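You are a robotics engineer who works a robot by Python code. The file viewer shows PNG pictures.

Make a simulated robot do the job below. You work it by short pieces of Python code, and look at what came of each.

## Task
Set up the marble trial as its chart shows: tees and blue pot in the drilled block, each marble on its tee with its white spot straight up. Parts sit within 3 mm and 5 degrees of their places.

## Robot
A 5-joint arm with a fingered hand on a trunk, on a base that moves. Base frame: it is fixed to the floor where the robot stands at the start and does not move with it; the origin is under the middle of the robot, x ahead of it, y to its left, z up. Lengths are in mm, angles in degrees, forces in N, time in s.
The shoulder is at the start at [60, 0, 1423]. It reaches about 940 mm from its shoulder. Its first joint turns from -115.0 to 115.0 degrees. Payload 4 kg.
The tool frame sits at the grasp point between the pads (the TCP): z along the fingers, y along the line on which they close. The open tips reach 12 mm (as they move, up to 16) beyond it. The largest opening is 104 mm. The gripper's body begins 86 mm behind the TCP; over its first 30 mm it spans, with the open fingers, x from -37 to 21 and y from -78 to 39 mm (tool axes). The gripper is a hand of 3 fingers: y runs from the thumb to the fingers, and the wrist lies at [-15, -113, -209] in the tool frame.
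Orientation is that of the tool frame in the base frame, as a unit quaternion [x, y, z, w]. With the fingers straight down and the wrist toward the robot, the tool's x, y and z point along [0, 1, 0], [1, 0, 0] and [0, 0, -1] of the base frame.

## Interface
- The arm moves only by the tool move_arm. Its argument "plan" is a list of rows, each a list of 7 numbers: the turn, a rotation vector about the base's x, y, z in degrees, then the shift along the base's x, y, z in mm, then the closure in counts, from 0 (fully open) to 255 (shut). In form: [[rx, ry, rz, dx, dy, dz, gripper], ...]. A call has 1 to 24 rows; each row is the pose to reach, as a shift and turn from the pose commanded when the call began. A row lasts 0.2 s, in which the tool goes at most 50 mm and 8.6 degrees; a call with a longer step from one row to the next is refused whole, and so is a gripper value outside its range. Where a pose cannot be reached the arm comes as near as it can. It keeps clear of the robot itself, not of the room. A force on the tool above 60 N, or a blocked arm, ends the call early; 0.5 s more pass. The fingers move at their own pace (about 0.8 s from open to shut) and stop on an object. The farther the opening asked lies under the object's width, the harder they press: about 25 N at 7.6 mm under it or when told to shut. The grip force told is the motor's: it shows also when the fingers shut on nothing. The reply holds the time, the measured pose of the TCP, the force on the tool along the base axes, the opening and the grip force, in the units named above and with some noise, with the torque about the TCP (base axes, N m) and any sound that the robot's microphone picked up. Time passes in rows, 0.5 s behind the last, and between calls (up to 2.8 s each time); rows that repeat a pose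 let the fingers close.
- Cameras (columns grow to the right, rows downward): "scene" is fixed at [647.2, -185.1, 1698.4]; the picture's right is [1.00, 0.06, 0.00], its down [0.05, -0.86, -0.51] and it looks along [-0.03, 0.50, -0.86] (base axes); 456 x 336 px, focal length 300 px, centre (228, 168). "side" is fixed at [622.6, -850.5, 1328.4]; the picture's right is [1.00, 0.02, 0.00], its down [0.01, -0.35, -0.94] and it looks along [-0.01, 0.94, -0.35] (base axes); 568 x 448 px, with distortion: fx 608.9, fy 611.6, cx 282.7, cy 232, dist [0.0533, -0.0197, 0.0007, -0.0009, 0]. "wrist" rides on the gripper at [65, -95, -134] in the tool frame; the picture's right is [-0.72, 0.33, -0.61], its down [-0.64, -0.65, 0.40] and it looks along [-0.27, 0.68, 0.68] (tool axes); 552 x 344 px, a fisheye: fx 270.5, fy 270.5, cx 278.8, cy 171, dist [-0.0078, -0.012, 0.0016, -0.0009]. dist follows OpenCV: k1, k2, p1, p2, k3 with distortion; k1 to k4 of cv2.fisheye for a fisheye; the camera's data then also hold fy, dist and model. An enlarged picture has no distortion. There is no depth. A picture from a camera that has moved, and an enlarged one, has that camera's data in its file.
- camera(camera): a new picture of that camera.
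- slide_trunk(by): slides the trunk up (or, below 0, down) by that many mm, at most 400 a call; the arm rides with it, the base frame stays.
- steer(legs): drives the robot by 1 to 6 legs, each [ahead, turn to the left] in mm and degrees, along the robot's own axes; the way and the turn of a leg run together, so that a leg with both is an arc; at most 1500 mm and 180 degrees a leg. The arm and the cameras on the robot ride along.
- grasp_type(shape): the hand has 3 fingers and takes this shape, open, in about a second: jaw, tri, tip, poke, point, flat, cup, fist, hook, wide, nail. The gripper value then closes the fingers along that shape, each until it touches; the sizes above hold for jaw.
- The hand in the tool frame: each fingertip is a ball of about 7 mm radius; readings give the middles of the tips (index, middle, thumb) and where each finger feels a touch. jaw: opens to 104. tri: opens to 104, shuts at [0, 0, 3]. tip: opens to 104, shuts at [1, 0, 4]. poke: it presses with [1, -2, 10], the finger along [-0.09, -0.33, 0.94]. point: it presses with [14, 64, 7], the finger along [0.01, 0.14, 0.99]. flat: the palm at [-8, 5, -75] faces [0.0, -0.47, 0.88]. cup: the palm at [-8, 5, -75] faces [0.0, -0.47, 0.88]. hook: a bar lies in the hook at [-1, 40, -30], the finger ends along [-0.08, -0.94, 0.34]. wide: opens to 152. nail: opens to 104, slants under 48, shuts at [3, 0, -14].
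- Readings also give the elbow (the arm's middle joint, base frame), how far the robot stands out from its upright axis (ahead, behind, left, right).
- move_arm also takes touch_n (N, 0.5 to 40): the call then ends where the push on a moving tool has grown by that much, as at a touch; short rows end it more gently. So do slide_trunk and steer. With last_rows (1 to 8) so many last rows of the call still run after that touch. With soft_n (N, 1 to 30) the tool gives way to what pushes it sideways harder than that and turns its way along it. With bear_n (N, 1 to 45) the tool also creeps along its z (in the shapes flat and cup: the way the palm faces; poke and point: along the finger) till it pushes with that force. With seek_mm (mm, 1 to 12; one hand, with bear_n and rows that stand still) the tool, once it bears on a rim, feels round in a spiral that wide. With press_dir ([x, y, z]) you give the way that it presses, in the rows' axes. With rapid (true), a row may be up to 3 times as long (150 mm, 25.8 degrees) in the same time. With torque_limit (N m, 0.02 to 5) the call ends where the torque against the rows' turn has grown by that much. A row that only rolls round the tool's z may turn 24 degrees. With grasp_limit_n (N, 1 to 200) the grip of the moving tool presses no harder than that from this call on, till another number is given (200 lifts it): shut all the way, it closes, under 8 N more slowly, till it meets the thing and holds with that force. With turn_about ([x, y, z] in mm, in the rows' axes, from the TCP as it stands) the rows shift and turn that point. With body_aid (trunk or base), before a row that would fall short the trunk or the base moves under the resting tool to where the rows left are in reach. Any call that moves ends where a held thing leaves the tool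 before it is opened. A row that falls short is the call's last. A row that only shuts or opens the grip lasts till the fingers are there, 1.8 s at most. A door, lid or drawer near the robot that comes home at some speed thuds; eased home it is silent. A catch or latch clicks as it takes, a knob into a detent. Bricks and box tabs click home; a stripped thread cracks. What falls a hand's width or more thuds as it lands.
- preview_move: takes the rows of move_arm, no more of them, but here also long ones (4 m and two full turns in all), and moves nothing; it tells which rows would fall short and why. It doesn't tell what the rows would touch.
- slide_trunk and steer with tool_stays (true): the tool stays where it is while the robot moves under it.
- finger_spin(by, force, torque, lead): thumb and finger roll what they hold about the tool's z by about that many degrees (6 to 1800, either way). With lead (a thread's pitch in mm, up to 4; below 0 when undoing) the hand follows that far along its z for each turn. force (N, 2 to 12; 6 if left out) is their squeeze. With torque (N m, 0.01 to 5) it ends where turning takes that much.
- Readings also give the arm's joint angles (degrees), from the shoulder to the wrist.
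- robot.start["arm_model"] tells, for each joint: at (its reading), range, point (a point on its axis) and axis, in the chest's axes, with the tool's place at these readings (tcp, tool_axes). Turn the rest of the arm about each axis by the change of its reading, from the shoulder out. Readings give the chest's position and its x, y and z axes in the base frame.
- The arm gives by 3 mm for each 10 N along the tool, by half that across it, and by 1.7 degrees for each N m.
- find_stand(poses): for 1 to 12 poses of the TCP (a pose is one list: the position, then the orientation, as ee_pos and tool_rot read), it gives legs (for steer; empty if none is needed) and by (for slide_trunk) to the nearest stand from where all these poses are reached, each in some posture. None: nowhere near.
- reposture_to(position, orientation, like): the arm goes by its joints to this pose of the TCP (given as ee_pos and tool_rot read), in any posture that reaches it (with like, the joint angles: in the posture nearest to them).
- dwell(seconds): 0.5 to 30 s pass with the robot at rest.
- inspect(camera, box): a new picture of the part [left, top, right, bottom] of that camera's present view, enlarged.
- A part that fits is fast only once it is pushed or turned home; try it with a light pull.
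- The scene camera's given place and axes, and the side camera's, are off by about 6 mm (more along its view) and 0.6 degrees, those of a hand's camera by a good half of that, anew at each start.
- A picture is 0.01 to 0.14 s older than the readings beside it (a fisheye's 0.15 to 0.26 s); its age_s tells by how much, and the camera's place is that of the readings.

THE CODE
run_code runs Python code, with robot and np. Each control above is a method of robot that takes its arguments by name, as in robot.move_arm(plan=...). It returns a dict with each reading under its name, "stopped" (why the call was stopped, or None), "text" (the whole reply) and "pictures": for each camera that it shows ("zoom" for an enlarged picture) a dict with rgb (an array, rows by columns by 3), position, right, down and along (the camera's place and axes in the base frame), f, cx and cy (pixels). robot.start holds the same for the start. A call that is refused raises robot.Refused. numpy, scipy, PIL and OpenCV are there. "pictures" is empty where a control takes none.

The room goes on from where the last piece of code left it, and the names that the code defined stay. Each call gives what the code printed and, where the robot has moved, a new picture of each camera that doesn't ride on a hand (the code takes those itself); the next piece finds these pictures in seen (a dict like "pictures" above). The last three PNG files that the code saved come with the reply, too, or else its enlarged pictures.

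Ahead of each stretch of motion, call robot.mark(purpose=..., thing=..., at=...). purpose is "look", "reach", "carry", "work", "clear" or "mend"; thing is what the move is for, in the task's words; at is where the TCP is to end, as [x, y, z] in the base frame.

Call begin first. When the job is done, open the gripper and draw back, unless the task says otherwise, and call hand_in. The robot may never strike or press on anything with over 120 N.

Request:
begin()

```text
The code runs in /workdir/runs/start0.
time_s: 0.0
ee_pos: [280.1, 189.8, 752.7]
tool_rot: [0.408, 0.777, 0.447, 0.172]
wrist_force: [-0.3, 1.0, 0.0]
ft_torque: [0.0, 0.01, 0.02]
opening: 103.2
grasp_force: 0.1
shape: jaw
fingertips: [[6.1, 58.6, 2.6], [-11.0, 59.1, 4.2], [0.0, -59.2, 2.5]]
joint angles: [-37.1, 148.4, 0.0, 52.6, 0.0, -115.2, 5.5]
elbow: [174.5, 91.3, 1115.4]
trunk travel left (down, up): [-936.0, 54.0]
robot x, y, heading: [0.1, -0.6, 0.1]
stands out: [330.0, 286.0, 326.0, 326.0]
chest position: [-0.1, -0.3, 1423.1]
chest axes: [[1.0, 0.0, 0.0], [0.0, 1.0, -0.0001], [0.0, 0.0001, 1.0]]
at 0 s; pictures: scene, side
```

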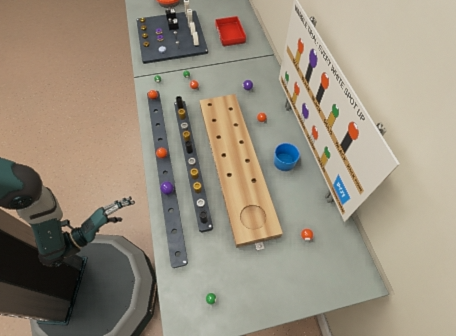

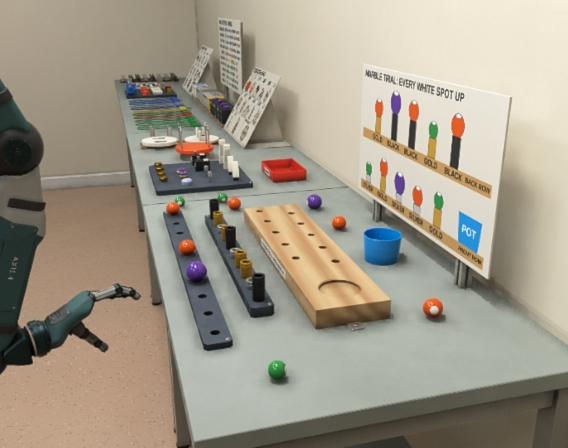

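```python
import pprint
s=robot.start
for k,v in s.items():
    if k!='pictures': print(k, v)
for k,p in s['pictures'].items():
    print(k,{a:b for a,b in p.items() if a!='rgb'})
r=robot.inspect(camera='side',box=[350,55,520,290])
print({a:b for a,b in r['pictures']['zoom'].items() if a!='rgb'}, r['pictures']['zoom']['rgb'].shape)
r=robot.inspect(camera='side',box=[150,180,310,360])
r=robot.inspect(camera='scene',box=[275,0,405,225])
```

```text
stopped None
text time_s: 0.0
ee_pos: [280.1, 189.8, 752.7]
tool_rot: [0.408, 0.777, 0.447, 0.172]
wrist_force: [-0.3, 1.0, 0.0]
ft_torque: [0.0, 0.01, 0.02]
opening: 103.2
grasp_force: 0.1
shape: jaw
fingertips: [[6.1, 58.6, 2.6], [-11.0, 59.1, 4.2], [0.0, -59.2, 2.5]]
joint angles: [-37.1, 148.4, 0.0, 52.6, 0.0, -115.2, 5.5]
elbow: [174.5, 91.3, 1115.4]
trunk travel left (down, up): [-936.0, 54.0]
robot x, y, heading: [0.1, -0.6, 0.1]
stands out: [330.0, 286.0, 326.0, 326.0]
chest position: [-0.1, -0.3, 1423.1]
chest axes: [[1.0, 0.0, 0.0], [0.0, 1.0, -0.0001], [0.0, 0.0001, 1.0]]
time_s 0.0
ee_pos [280.1, 189.8, 752.7]
tool_rot [0.408, 0.777, 0.447, 0.172]
wrist_force [-0.3, 1.0, 0.0]
ft_torque [0.0, 0.01, 0.02]
opening 103.2
grasp_force 0.1
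shape jaw
fingertips [[6.1, 58.6, 2.6], [-11.0, 59.1, 4.2], [0.0, -59.2, 2.5]]
joint angles [-37.1, 148.4, 0.0, 52.6, 0.0, -115.2, 5.5]
elbow [174.5, 91.3, 1115.4]
trunk travel left (down, up) [-936.0, 54.0]
robot x, y, heading [0.1, -0.6, 0.1]
stands out [330.0, 286.0, 326.0, 326.0]
chest position [-0.1, -0.3, 1423.1]
chest axes [[1.0, 0.0, 0.0], [0.0, 1.0, -0.0001], [0.0, 0.0001, 1.0]]
arm_model {'at': [-37.13, 148.43, 0.0, 52.62, 0.0, -115.17, 5.52], 'range': [[-112.0, 112.0], [-18.0, 155.0], [0.0, 0.0], [2.0, 147.0], [0.0, 0.0], [-115.0, 115.0], [-172.0, 172.0]], 'point': [[60.0, -0.2, -99.9], [60.0, -0.2, 0.1], [102.5, 32.0, -86.7], [176.3, 87.9, -308.6], [171.6, 84.3, -428.0], [102.5, 32.1, -653.0], [158.2, 74.2, -648.0]], 'axis': [[0.0, 0.0001, -1.0], [-0.6036, 0.7973, 0.0001], [0.0, 0.0, 0.0], [-0.6036, 0.7973, 0.0001], [0.0, 0.0, 0.0], [-0.6036, 0.7973, 0.0001], [0.7952, 0.6021, 0.0718]], 'slides': [False, False, False, False, False, False, False], 'tcp': [280.5, 189.9, -669.7], 'tool_axes': [[-0.6063, 0.7894, 0.0961], [0.4795, 0.2666, 0.8361], [0.6344, 0.553, -0.5401]]}
scene {'position': array([ 647.2, -185.1, 1698.4]), 'right': array([0.9981, 0.0612, 0.    ]), 'down': array([ 0.0528, -0.8615, -0.5051]), 'along': array([-0.0309,  0.5041, -0.8631]), 'f': 300.4, 'cx': 228.0, 'cy': 168.0, 'age_s': 0.026}
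wrist {'position': array([110.3, 142.5, 752.5]), 'right': array([ 0.2046, -0.8187,  0.5365]), 'down': array([ 0.333 , -0.4572, -0.8247]), 'along': array([0.9204, 0.3475, 0.1792]), 'f': 270.5, 'cx': 278.8, 'cy': 171.0, 'fy': 270.5, 'dist': array([-0.0078, -0.012 ,  0.0016, -0.0009]), 'model': 'fisheye', 'age_s': 0.197}
side {'position': array([ 622.6, -850.5, 1328.4]), 'right': array([0.9999, 0.0152, 0.    ]), 'down': array([ 0.0053, -0.3507, -0.9365]), 'along': array([-0.0143,  0.9364, -0.3507]), 'f': 608.9, 'cx': 282.7, 'cy': 232.0, 'fy': 611.6, 'dist': array([ 0.0533, -0.0197,  0.0007, -0.0009,  0.    ]), 'model': 'radial', 'age_s': 0.034}
{'position': array([ 622.6, -850.5, 1328.4]), 'right': array([0.9999, 0.0152, 0.    ]), 'down': array([ 0.0053, -0.3507, -0.9365]), 'along': array([-0.0143,  0.9364, -0.3507]), 'f': 1166.5, 'cx': 6.5, 'cy': 336.1, 'age_s': 0.034} (447, 568, 3)
at 0 s; pictures: 002_zoom.png, 003_zoom.png, 004_zoom.png
```

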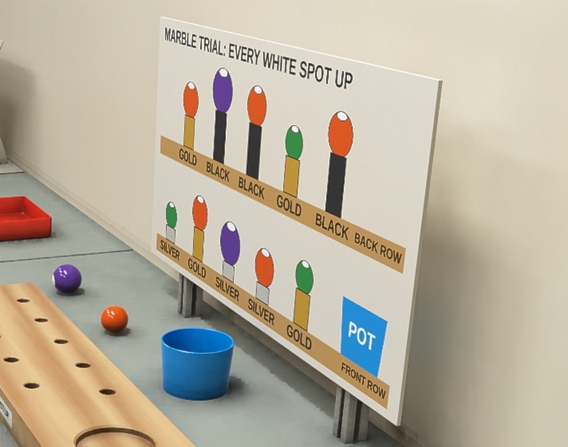

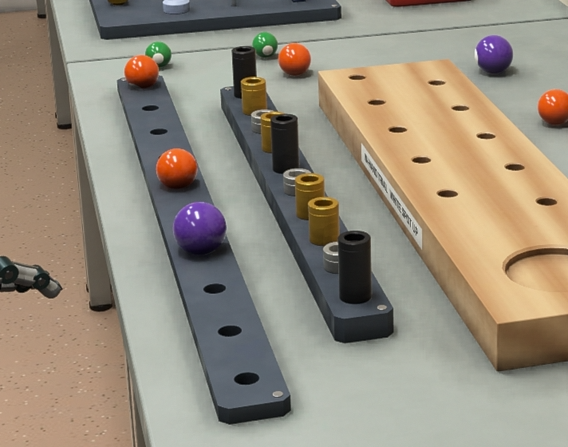

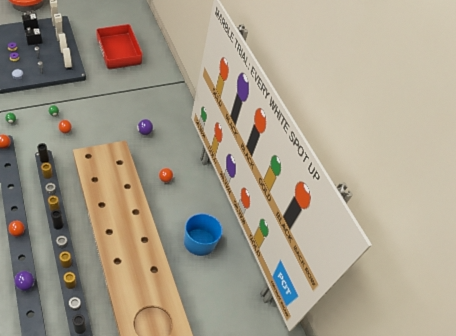

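```python
import cv2, os
from PIL import Image
def zoom(cam,cx,cy,w=None):
    W,H={'scene':(456,336),'side':(568,448),'wrist':(552,344)}[cam]
    if w is None: w=W/6
    h=w*H/W
    box=[int(round(cx-w/2)),int(round(cy-h/2)),int(round(cx+w/2)),int(round(cy+h/2))]
    box=[max(0,box[0]),max(0,box[1]),min(W,box[2]),min(H,box[3])]
    return robot.inspect(camera=cam,box=box)['pictures']['zoom']
def save(im,name,sc=1):
    if sc!=1: im=cv2.resize(im,None,fx=sc,fy=sc,interpolation=cv2.INTER_CUBIC)
    Image.fromarray(np.ascontiguousarray(im).astype(np.uint8)).save(name)
a=zoom('side',425,135,150); b=zoom('side',425,210,150)
save(np.hstack([a['rgb'],b['rgb']]),'chart.png')
w=robot.camera(camera='wrist')['pictures']['wrist']
save(w['rgb'],'w.png',2)
print(os.getcwd(), os.listdir('.'))
```

```text
/workdir/runs/start0 ['now.json', '.link', '.new', '.mark', 'w.png', '.shown', 'chart.png', 'printed.txt', 'pics']
at 0 s; pictures: chart.png, w.png
```

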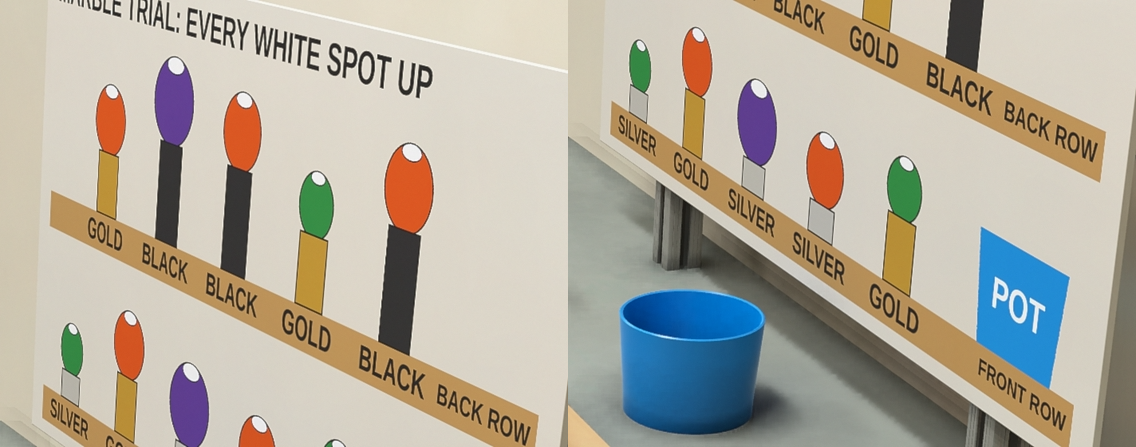

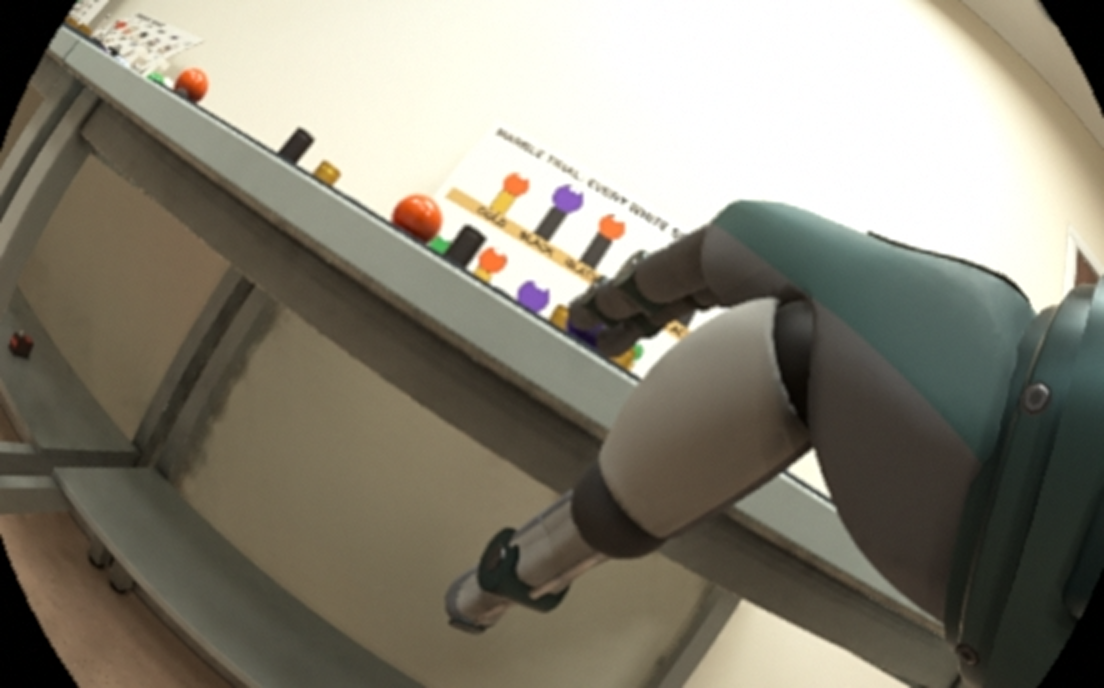

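```python
def mosaic(cam,box,sc=6):
    # pinhole mosaic in the camera's own (undistorted) pixel frame, scale sc
    W,H={'scene':(456,336),'side':(568,448)}[cam]
    base=robot.start['pictures'][cam]
    f0=base['f']; F=f0*sc
    x0,y0,x1,y1=box
    ow,oh=int((x1-x0)*sc),int((y1-y0)*sc)
    CX=(base['cx']-x0)*sc; CY=(base['cy']-y0)*sc
    out=np.zeros((oh,ow,3),np.float32); wt=np.zeros((oh,ow),np.float32)
    tw,th=W/sc,H/sc
    nx=int(np.ceil((x1-x0)/(tw*0.85))); ny=int(np.ceil((y1-y0)/(th*0.85)))
    xs=np.linspace(x0+tw/2-3,x1-tw/2+3,nx) if nx>1 else [(x0+x1)/2]
    ys=np.linspace(y0+th/2-3,y1-th/2+3,ny) if ny>1 else [(y0+y1)/2]
    for cx in xs:
        for cy in ys:
            z=zoom(cam,cx,cy,tw)
            s=F/z['f']
            M=np.array([[s,0,CX-s*z['cx']],[0,s,CY-s*z['cy']]])
            im=cv2.warpAffine(z['rgb'].astype(np.float32),M,(ow,oh),flags=cv2.INTER_LINEAR)
            m=np.zeros(z['rgb'].shape[:2],np.float32); m[2:-2,2:-2]=1
            m=cv2.warpAffine(m,M,(ow,oh),flags=cv2.INTER_NEAREST)
            out+=im*m[...,None]; wt+=m
    out/=np.maximum(wt,1e-6)[...,None]
    d={k:z[k] for k in ('position','right','down','along')}
    d.update(f=F,cx=CX,cy=CY,rgb=out.astype(np.uint8),cam=cam)
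    return d
import time
t=time.time()
MS=mosaic('scene',[135,62,325,312]); print(time.time()-t)
MD=mosaic('side',[155,185,455,390]); print(time.time()-t)
save(MS['rgb'],'ms.png'); save(MD['rgb'],'md.png')
print(MS['rgb'].shape,MD['rgb'].shape)
print(robot.camera(camera='side')['time_s'] if 'time_s' in robot.camera(camera='side') else '')
```

```text
8.030908823013306
18.434507608413696
(1500, 1140, 3) (1230, 1800, 3)
at 0 s; pictures: ms.png, md.png
```

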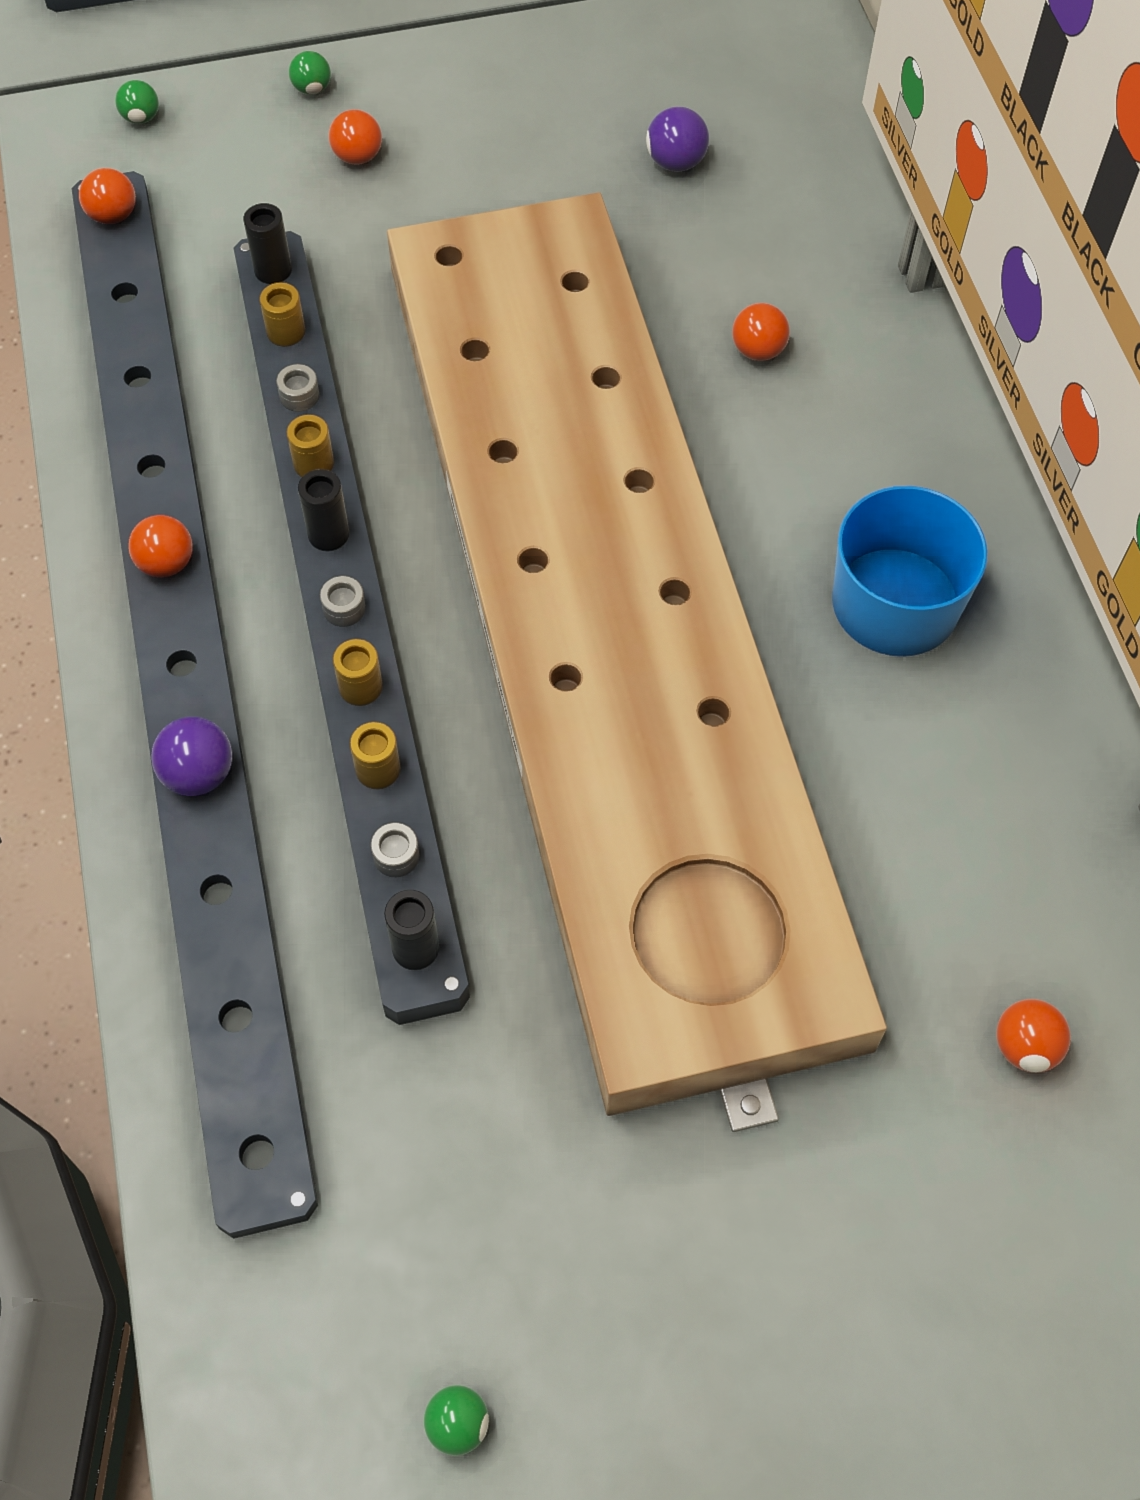

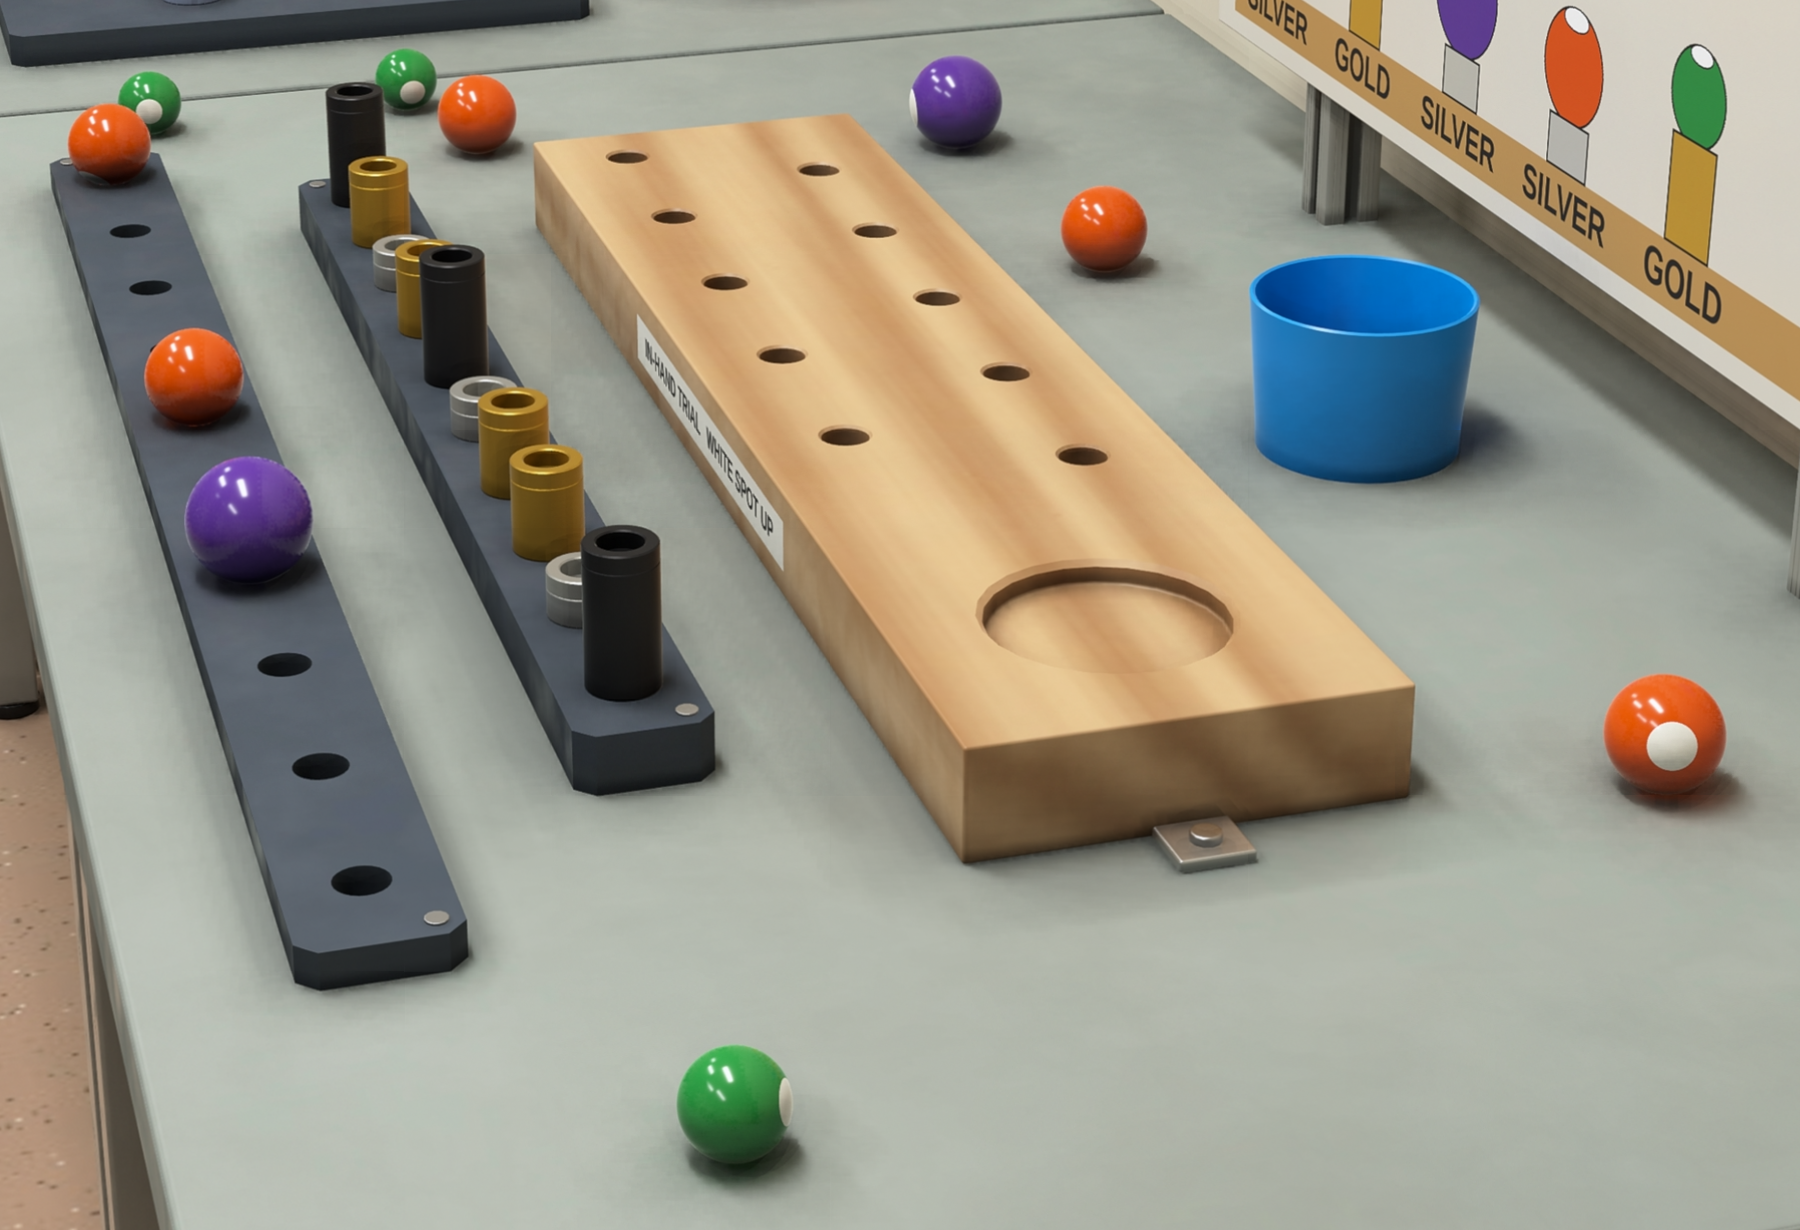

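```python
from scipy.spatial.transform import Rotation as Rot
from scipy.optimize import least_squares
from scipy import ndimage as ndi
import pickle
pickle.dump((MS,MD),open('mos0.pkl','wb'))
def camR(c):
    M=np.array([c['right'],c['down'],c['along']],float)
    U,_,Vt=np.linalg.svd(M); return U@Vt
def ray(c,u,v):
    d=camR(c).T@np.array([(u-c['cx'])/c['f'],(v-c['cy'])/c['f'],1.0]); return d/np.linalg.norm(d)
def proj(c,P):
    q=(np.asarray(P,float)-c['position'])@camR(c).T
    return np.stack([c['cx']+c['f']*q[...,0]/q[...,2],c['cy']+c['f']*q[...,1]/q[...,2]],-1)
def tri(cs,uvs):
    A=np.zeros((3,3));b=np.zeros(3)
    for c,uv in zip(cs,uvs):
        d=ray(c,*uv);M=np.eye(3)-np.outer(d,d);A+=M;b+=M@c['position']
    P=np.linalg.solve(A,b)
    return P,[np.linalg.norm(np.cross(P-c['position'],ray(c,*uv))) for c,uv in zip(cs,uvs)]
def edge_fit(im,c0,rx,ry,n=72,lo=0.7,hi=1.3,it=2):
    # ellipse fit to strongest colour edge along radial lines
    imf=cv2.GaussianBlur(im.astype(np.float32),(0,0),0.8)
    c=np.array(c0,float)
    for _ in range(it):
        pts=[]
        for a in np.linspace(0,2*np.pi,n,endpoint=False):
            t=np.linspace(lo,hi,81)
            x=c[0]+t*rx*np.cos(a);y=c[1]+t*ry*np.sin(a)
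            v=np.stack([ndi.map_coordinates(imf[...,k],[y,x],order=1) for k in range(3)],-1)
            g=ndi.gaussian_filter1d(np.linalg.norm(np.gradient(v,axis=0),axis=1),1.5)
            i=np.argmax(g); pts.append((x[i],y[i]))
        pts=np.array(pts,np.float32)
        keep=np.ones(len(pts),bool)
        for _ in range(4):
            (ex,ey),(A,B),an=cv2.fitEllipse(pts[keep])
            th=np.radians(an);d=pts-[ex,ey]
            u=d[:,0]*np.cos(th)+d[:,1]*np.sin(th);w=-d[:,0]*np.sin(th)+d[:,1]*np.cos(th)
            e=np.abs(np.hypot(u/(A/2),w/(B/2))-1)
            keep=e<max(2.5*np.median(e),0.01)
        c=np.array([ex,ey])
    return c,(A,B,an)
holesS={'F1':(448,256),'F2':(474,350),'F3':(502,451),'F4':(533,560),'F5':(566,678),'B1':(574,281),'B2':(605,377),'B3':(638,481),'B4':(674,592),'B5':(713,712)}
holesD={'F1':(627,157),'F2':(673,217),'F3':(724,283),'F4':(781,355),'F5':(844,436),'B1':(818,170),'B2':(874,231),'B3':(937,298),'B4':(1005,372),'B5':(1081,456)}
obs={}
for k in holesS:
    a,ea=edge_fit(MS['rgb'],holesS[k],15,12); b,eb=edge_fit(MD['rgb'],holesD[k],23,7.5,lo=0.6,hi=1.4)
    obs[k]=(a,b); P,e=tri([MS,MD],[a,b])
    print(k,a.round(1),b.round(1),P.round(1),np.round(e,1),'dia',round(max(eb[:2])*((P-MD['position'])@MD['along'])/MD['f'],1))
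mS={'g1':(137,101,21),'g2':(309,72,21),'o1':(107,195,27),'o2':(355,137,26),'p1':(678,138,31),'o3':(761,331,28),'o4':(160,545,31),'p2':(192,755,39),'o5':(1033,1036,36),'g3':(456,1419,33)}
mD={'g1':(150,102,31),'g2':(406,79,31),'o1':(109,143,40),'o2':(477,114,39),'p1':(955,102,46),'o3':(1104,228,43),'o4':(194,376,49),'p2':(249,519,63),'o5':(1665,734,60),'g3':(735,1104,58)}
for k in mS:
    a,ea=edge_fit(MS['rgb'],mS[k][:2],mS[k][2],mS[k][2],lo=.85,hi=1.15); b,eb=edge_fit(MD['rgb'],mD[k][:2],mD[k][2],mD[k][2],lo=.85,hi=1.15)
    obs[k]=(a,b); P,e=tri([MS,MD],[a,b])
    print(k,a.round(1),b.round(1),P.round(1),np.round(e,1),'dia',round(min(ea[:2])*((P-MS['position'])@MS['along'])/MS['f'],1),round(min(eb[:2])*((P-MD['position'])@MD['along'])/MD['f'],1))
tS={'T1':(263,215),'T2':(280,295),'T3':(297,379),'T4':(307,430),'T5':(319,487),'T6':(342,594),'T7':(356,658),'T8':(373,741),'T9':(394,844),'T10':(409,912)}
tD={'T1':(354,90),'T2':(378,165),'T3':(403,244),'T4':(427,249),'T5':(452,256),'T6':(483,388),'T7':(513,400),'T8':(546,458),'T9':(582,567),'T10':(621,542)}
for k in tS:
    P,e=tri([MS,MD],[tS[k],tD[k]]);print(k,P.round(1),np.round(e,1))
for k,a,b in [('blk',(388,229),(534,143)),('blk',(601,193),(848,114)),('blk',(886,1028),(1414,685)),('blk',(610,1094),(965,749)),('blkbot',(608,1114),(963,862)),('screw',(451,984),(686,709)),('screw',(245,247),(317,184)),('screw',(298,1199),(436,917)),('potrim',(912,547),(1365,294)),('recess',(709,930),(1105,617)),('h',(256,1152),(361,880)),('h',(124,292),(130,231))]:
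    P,e=tri([MS,MD],[a,b]);print(k,P.round(1),np.round(e,1))
```

```text
F1 [448.5 255.8] [627.3 157.6] [537.5 581.7 847.3] [5.8 5.8] dia 16.4
F2 [474.5 350.1] [673.8 217.2] [559.9 507.9 847.3] [5.6 5.6] dia 16.2
F3 [502.6 451.4] [725. 283.] [582.3 433.9 847.3] [5.3 5.3] dia 16.4
F4 [532.8 560.1] [781.9 355.6] [604.7 360.  847.4] [5.1 5.1] dia 16.3
F5 [565.2 677.6] [844.8 436.7] [627.  286.  847.4] [4.8 4.8] dia 16.3
B1 [574.7 281.5] [818.9 170.1] [617.1 565.6 847.4] [5.6 5.6] dia 16.2
B2 [605.6 377.6] [875.1 231.3] [639.4 492.  847.2] [5.2 5.2] dia 16.3
B3 [638.9 480.9] [937.3 298.5] [661.8 417.9 847.3] [4.9 4.9] dia 16.3
B4 [674.5 592. ] [1005.8  373.1] [684.1 344.  847.3] [4.6 4.6] dia 16.4
B5 [713.1 712.1] [1082.5  456.1] [706.5 269.7 847.5] [4.3 4.3] dia 16.5
g1 [136.3 100.5] [148.6 103.5] [311.  728.2 823.8] [7. 7.] dia 27.7 28.6
g2 [309.   71.9] [405.3  79.5] [424.5 762.2 824.7] [6.7 6.7] dia 28.1 28.2
o1 [105.7 193.7] [108.7 146. ] [311.5 630.5 836.1] [7.2 7.2] dia 32.7 34.9
o2 [354.9 136.8] [476.7 117.1] [463.2 701.5 826.1] [6.5 6.5] dia 34.6 34.6
p1 [678.1 138.6] [957.2 105.3] [678.4 710.8 828.8] [6. 6.] dia 40.6 39.1
o3 [760.7 331.7] [1103.7  228.6] [733.3 549.2 828.1] [5.1 5.1] dia 34.7 34.7
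o4 [160.1 545.5] [192.3 380.5] [391.8 364.3 835.6] [5.9 5.9] dia 35.2 35.1
p2 [191.1 755.8] [248.9 518.5] [432.8 229.5 842.1] [5.6 5.6] dia 41.8 40.5
o5 [1033.3 1035.5] [1664.6  734.1] [867.8 108.2 829.2] [3. 3.] dia 34.5 34.8
g3 [ 456.1 1419.8] [ 733.9 1104.2] [599.2 -83.7 826.5] [3.8 3.8] dia 28.9 27.9
T1 [425.5 580.8 876.7] [5.9 5.9]
T2 [440.5 532.  860.7] [5.8 5.8]
T3 [455.8 480.6 845.8] [5.6 5.6]
T4 [470.4 431.6 861.6] [5.9 5.9]
T5 [485.3 381.7 877.1] [5.6 5.6]
T6 [500.4 332.1 846. ] [5.1 5.1]
T7 [515.4 283.2 861.6] [4.9 4.9]
T8 [530.  234.4 861.5] [4.9 4.9]
T9 [544.9 183.9 846.3] [4.6 4.6]
T10 [559.9 135.4 877.1] [4.7 4.7]
blk [497.4 601.9 846.9] [5.8 5.8]
blk [629.5 640.7 847.2] [5.4 5.4]
blk [792.2 101.1 848.3] [3.3 3.3]
blk [660.6  60.9 848.1] [3.7 3.7]
blkbot [660.6  61.3 812. ] [3.8 3.8]
screw [579.6 116.2 831.8] [4.5 4.5]
screw [405.8 595.7 830.8] [6.5 6.5]
screw [516.2   8.6 824.3] [4.5 4.5]
potrim [812.6 368.  868.3] [4.4 4.4]
recess [705.9 146.4 847.8] [3.6 3.6]
h [493.2  29.6 823.5] [4.8 4.8]
h [332.7 561.2 822.1] [6.6 6.6]
at 0 s; pictures: none, as the robot has not moved
```

```python
HS=mosaic('scene',[20,170,145,265]); HD=mosaic('side',[5,255,150,375])
st=robot.start
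R0=Rot.from_quat(st['tool_rot']); P0=np.array(st['ee_pos'])
tips0=P0+R0.apply(np.array(st['fingertips']))
print(tips0)
def draw(c,pts,rad=None,col=(255,0,0),im=None):
    im=c['rgb'].copy() if im is None else im
    for i,P in enumerate(pts):
        u=proj(c,P); z=(np.asarray(P)-c['position'])@c['along']
        r=3 if rad is None else (rad[i] if np.ndim(rad) else rad)*c['f']/z
        cv2.circle(im,(int(round(u[0]*16)),int(round(u[1]*16))),int(round(r*16)),col,1,cv2.LINE_AA,4)
    return im
save(draw(HS,tips0,7),'hs.png',1.5); save(draw(HD,tips0,7),'hd.png',1.5)
z=zoom('wrist',170,90,200); print({a:b for a,b in z.items() if a!='rgb'})
save(z['rgb'],'wz.png',2)
```

```text
[[306.19188744 211.704336   800.83879386]
 [317.83618318 199.24817675 798.72349873]
 [253.23735006 175.37097338 701.89555896]]
{'position': array([110.3, 142.5, 752.5]), 'right': array([ 0.2046, -0.8187,  0.5365]), 'down': array([ 0.333 , -0.4572, -0.8247]), 'along': array([0.9204, 0.3475, 0.1792]), 'f': 491.2, 'cx': 567.8, 'cy': 487.6, 'age_s': 0.197}
at 0 s; pictures: hs.png, hd.png, wz.png
```

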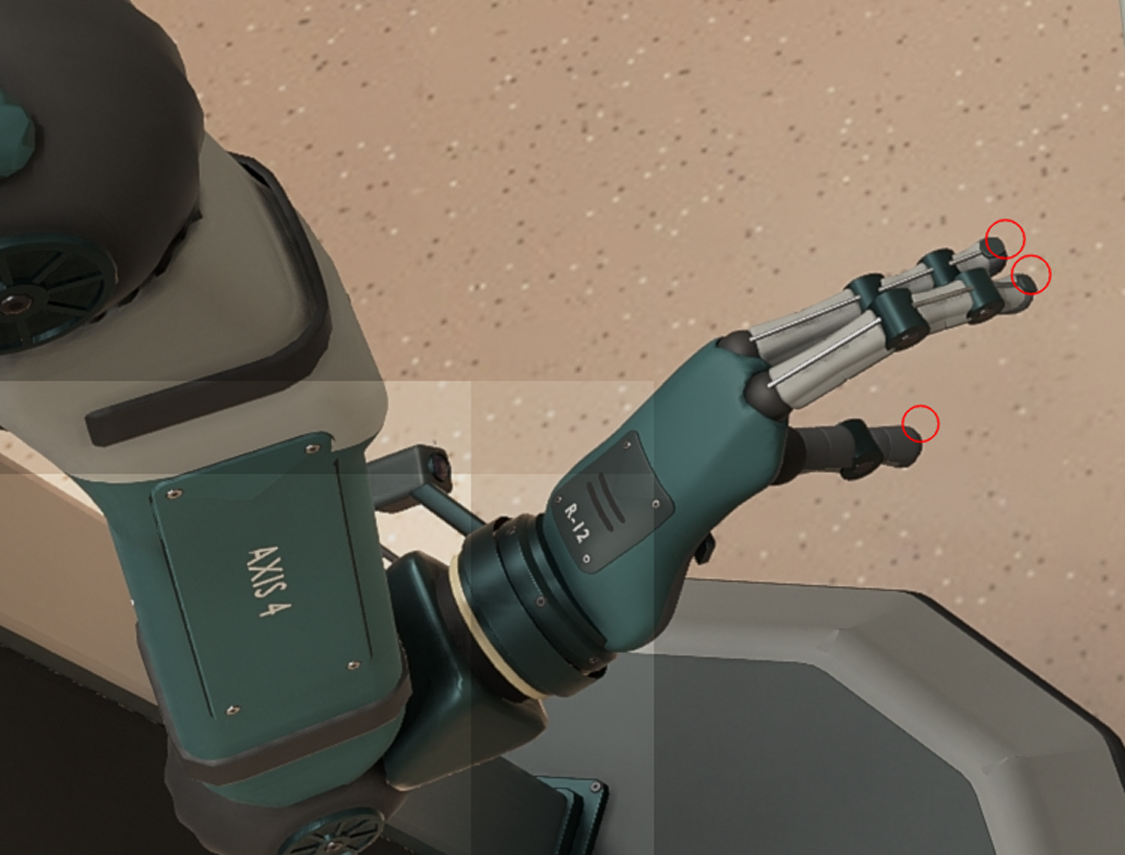

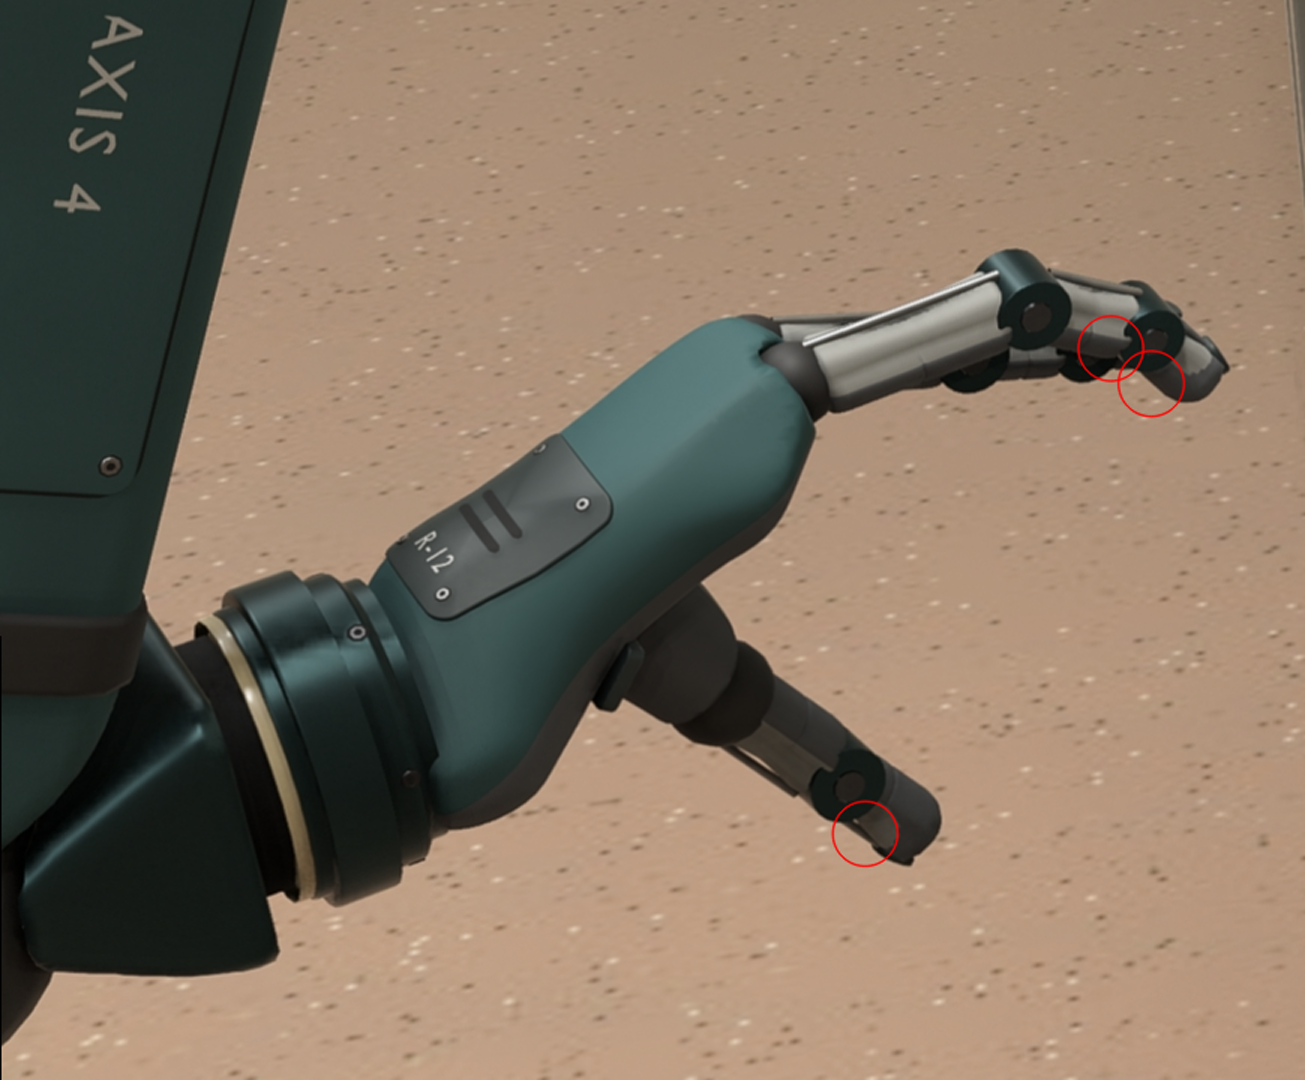

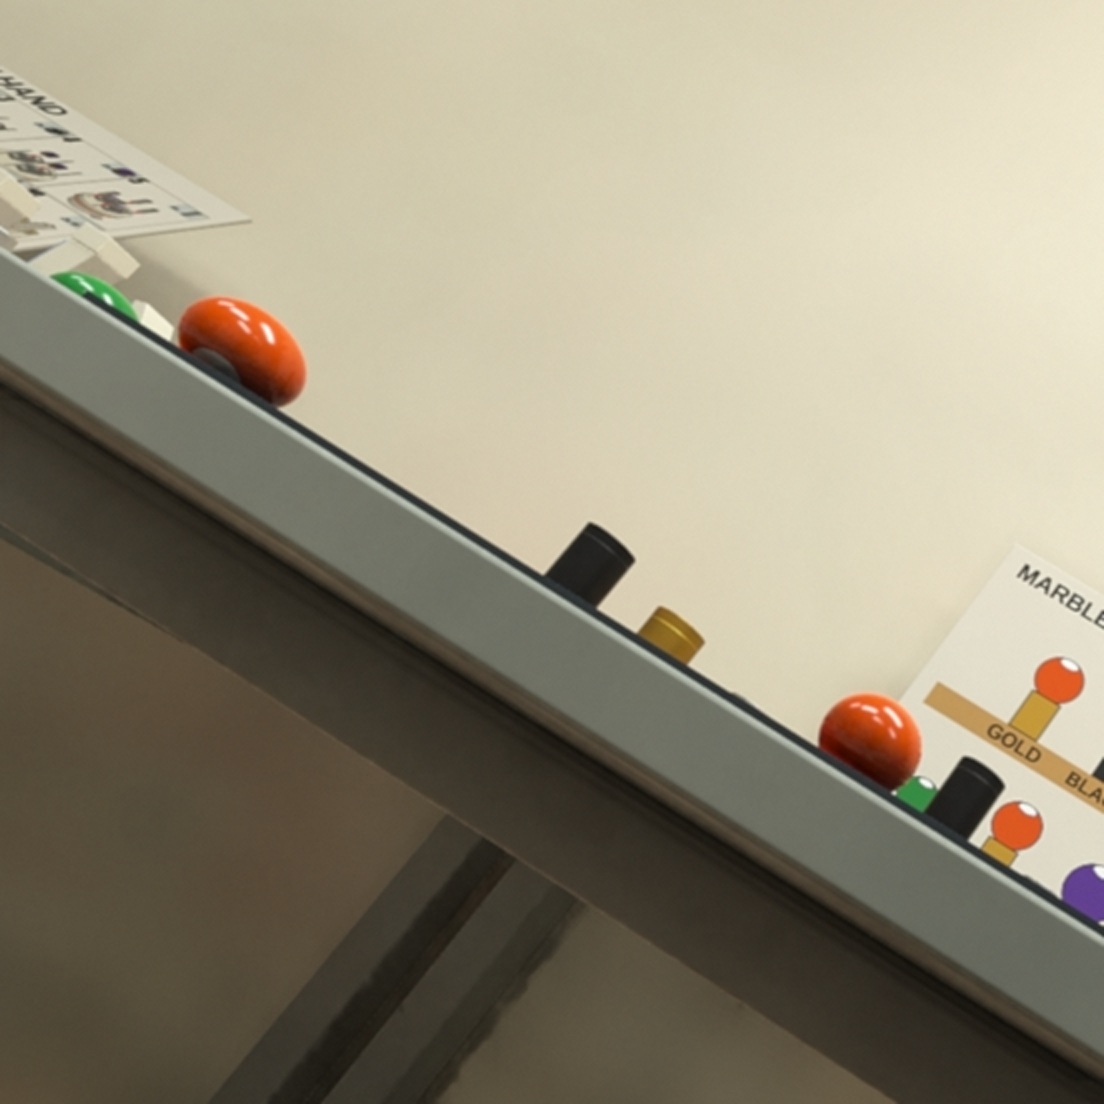

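```python
def corr(c,x):
    # apply correction (3 shift, 3 rotvec deg, base axes) to a fixed camera
    d=dict(c); Rr=Rot.from_rotvec(np.radians(x[3:6]))
    d['position']=c['position']+x[:3]
    M=camR(c)
    d['right'],d['down'],d['along']=Rr.apply(M[0]),Rr.apply(M[1]),Rr.apply(M[2])
    return d
hk=list(holesS)
extra=[((388,229),(534,143)),((601,193),(848,114)),((886,1028),(1414,685)),((610,1094),(965,749)),((451,984),(686,709)),((245,247),(317,184)),((298,1199),(436,917)),((256,1152),(361,880)),((124,292),(130,231))]
extra+=[(obs[k][0],obs[k][1]) for k in ('g2','o3','p2','o5','g3')]
tipobs=[(HS,0,(990,256)),(HS,1,(1015,294)),(HS,2,(903,448)),(HD,1,(1190,370)),(HD,2,(909,822))]
def res0(x):
    a,b=corr(MS,x[:6]),corr(MD,x[6:12]); r=[]
    zs=[]
    for k in hk:
        P,e=tri([a,b],obs[k]); r+=list((proj(a,P)-obs[k][0])/0.4)+list((proj(b,P)-obs[k][1])/0.4); zs.append(P[2])
    r+=list((np.array(zs)-np.mean(zs))/0.1)
    for u,v in extra:
        P,e=tri([a,b],[u,v]); r+=list((proj(a,P)-u)/1)+list((proj(b,P)-v)/1)
    for c,i,uv in tipobs:
        cc=corr(c,x[:6] if c['cam']=='scene' else x[6:12]); r+=list((proj(cc,tips0[i])-np.array(uv)/1.5)/2)
    r+=list(x[:3]/5)+list(x[3:6]/0.4)+list(x[6:9]/5)+list(x[9:12]/0.4)
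    return np.array(r)
sol=least_squares(res0,np.zeros(12),diff_step=None,x_scale=[5,5,5,.4,.4,.4]*2); X=sol.x
print(X.round(2),sol.cost)
def fx(c): return corr(c,X[:6] if c['cam']=='scene' else X[6:12])
a,b=fx(MS),fx(MD)
W={}
for k in obs: W[k],e=tri([a,b],obs[k]); print(k,W[k].round(1),np.round(e,1))
for k in tS: W[k],e=tri([a,b],[tS[k],tD[k]]); print(k,W[k].round(1),np.round(e,1))
def onz(c,uv,z):
    d=ray(c,*uv); return c['position']+d*(z-c['position'][2])/d[2]
zt=tri([a,b],[(608,1114),(963,862)])[0][2]; print('table',zt)
dv=W['F1']-W['F5']+W['B1']-W['B5']; ang=np.arctan2(-dv[0],dv[1]); print('ang',np.degrees(ang))
U=np.array([np.cos(ang),np.sin(ang),0]);V=np.array([-np.sin(ang),np.cos(ang),0])
uv=lambda P:np.array([np.dot(P,U),np.dot(P,V),P[2]])
for p in [(0,110),(75,780),(155,1490)]: print('edge',uv(onz(a,p,zt)).round(0))
sc,sd=dict(robot.start['pictures']['scene'],cam='scene'),dict(robot.start['pictures']['side'],cam='side')
for p,q in [((297,0),(362,64)),((399,164),(511,97)),((345,222),(490,279)),((279,79),(358,194))]:
    P,e=tri([fx(sc),fx(sd)],[p,q]); print('chart',uv(P).round(0),np.round(e,1))
print({k:uv(v).round(0).tolist() for k,v in W.items()})
```

```text
[ 0.61  4.52 -6.38  0.29 -0.02 -0.19 -1.3  -4.9  -0.77 -0.04  0.35  0.14] 6.458389931945945
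F1 [534.2 597.5 838.1] [0. 0.]
F2 [556.8 522.6 838.2] [0. 0.]
F3 [579.5 447.7 838.2] [0. 0.]
F4 [602.1 372.9 838.2] [0.1 0.1]
F5 [624.7 298.1 838.1] [0.1 0.1]
B1 [614.7 580.8 838.2] [0. 0.]
B2 [637.3 506.1 838.1] [0. 0.]
B3 [659.9 431.1 838.2] [0. 0.]
B4 [682.4 356.4 838.1] [0. 0.]
B5 [705.  281.4 838.2] [0. 0.]
g1 [304.3 748.4 813.6] [0. 0.]
g2 [419.5 782.2 814.6] [0. 0.]
o1 [305.  648.8 826.3] [0.4 0.4]
o2 [458.9 720.1 816.2] [0. 0.]
p1 [676.8 728.2 819.1] [0.1 0.1]
o3 [732.2 563.9 818.5] [0.1 0.1]
o4 [386.6 378.3 826. ] [0.1 0.1]
p2 [428.1 241.9 832.5] [0.1 0.1]
o5 [868.  118.6 818.7] [0.1 0.1]
g3 [596.3 -73.8 815.1] [0. 0.]
T1 [420.9 596.9 868. ] [0.2 0.2]
T2 [436.1 547.5 851.8] [0.3 0.3]
T3 [451.4 495.5 836.5] [0.3 0.3]
T4 [466.3 445.7 852.7] [0.1 0.1]
T5 [481.5 394.8 868.5] [0.1 0.1]
T6 [496.6 345.1 836.7] [0.3 0.3]
T7 [511.8 295.5 852.6] [0.2 0.2]
T8 [526.6 246.3 852.4] [0.1 0.1]
T9 [541.5 195.4 836.8] [0.3 0.3]
T10 [556.9 146.2 868.1] [0.1 0.1]
table 801.1088393430288
ang 16.796601707794707
edge [414. 655. 801.]
edge [413. 125. 801.]
edge [ 412. -238.  801.]
chart [ 961.  438. 1188.] [5.3 5.3]
chart [ 972. -138. 1183.] [1.3 1.3]
chart [ 974. -139.  860.] [1.9 1.9]
chart [981. 489. 836.] [1.3 1.3]
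{'F1': [684.0, 418.0, 838.0], 'F2': [684.0, 339.0, 838.0], 'F3': [684.0, 261.0, 838.0], 'F4': [684.0, 183.0, 838.0], 'F5': [684.0, 105.0, 838.0], 'B1': [756.0, 378.0, 838.0], 'B2': [756.0, 300.0, 838.0], 'B3': [756.0, 222.0, 838.0], 'B4': [756.0, 144.0, 838.0], 'B5': [756.0, 66.0, 838.0], 'g1': [508.0, 629.0, 814.0], 'g2': [628.0, 628.0, 815.0], 'o1': [479.0, 533.0, 826.0], 'o2': [647.0, 557.0, 816.0], 'p1': [858.0, 502.0, 819.0], 'o3': [864.0, 328.0, 819.0], 'o4': [479.0, 250.0, 826.0], 'p2': [480.0, 108.0, 832.0], 'o5': [865.0, -137.0, 819.0], 'g3': [549.0, -243.0, 815.0], 'T1': [575.0, 450.0, 868.0], 'T2': [576.0, 398.0, 852.0], 'T3': [575.0, 344.0, 837.0], 'T4': [575.0, 292.0, 853.0], 'T5': [575.0, 239.0, 869.0], 'T6': [575.0, 187.0, 837.0], 'T7': [575.0, 135.0, 853.0], 'T8': [575.0, 84.0, 852.0], 'T9': [575.0, 31.0, 837.0], 'T10': [575.0, -21.0, 868.0]}
at 0 s; pictures: none, as the robot has not moved
```

```python
def fproj(c,P):
    q=(np.atleast_2d(P)-c['position'])@camR(c).T
    rr=np.hypot(q[:,0],q[:,1]); th=np.arctan2(rr,q[:,2]); k=c['dist']
    td=th*(1+k[0]*th**2+k[1]*th**4+k[2]*th**6+k[3]*th**8)
    return np.stack([c['cx']+c['f']*td*q[:,0]/rr,c['cy']+c['fy']*td*q[:,1]/rr],-1)
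def xyz(u,v,z): return u*U+v*V+np.array([0,0,z])
w=robot.start['pictures']['wrist']
im=cv2.resize(w['rgb'],None,fx=2,fy=2,interpolation=cv2.INTER_CUBIC)
def line(P,Q,col):
    pts=fproj(w,np.linspace(P,Q,40))*2+0.5
    cv2.polylines(im,[pts.astype(np.int32)],False,col,1,cv2.LINE_AA)
line(xyz(413,-300,801),xyz(413,1200,801),(255,0,0))
line(xyz(413,-300,0),xyz(413,1200,0),(0,255,0))
line(xyz(1050,-300,0),xyz(1050,1200,0),(0,0,255))
line(xyz(450,690,0),xyz(450,690,800),(255,255,0))
line(xyz(1020,690,0),xyz(1020,690,800),(255,255,0))
save(im,'w.png')
B=mosaic('scene',[0,200,200,336],4)
cB=fx(B); im=B['rgb'].copy()
for zz,col in ((0,(255,0,0)),(200,(0,255,0)),(300,(0,0,255))):
    pts=proj(cB,np.array([[286,326,zz],[286,-326,zz],[-286,-326,zz],[-286,326,zz]])); cv2.polylines(im,[pts.astype(np.int32)],True,col,1)
save(im,'b.png')
```

```text
at 0 s; pictures: w.png, b.png
```

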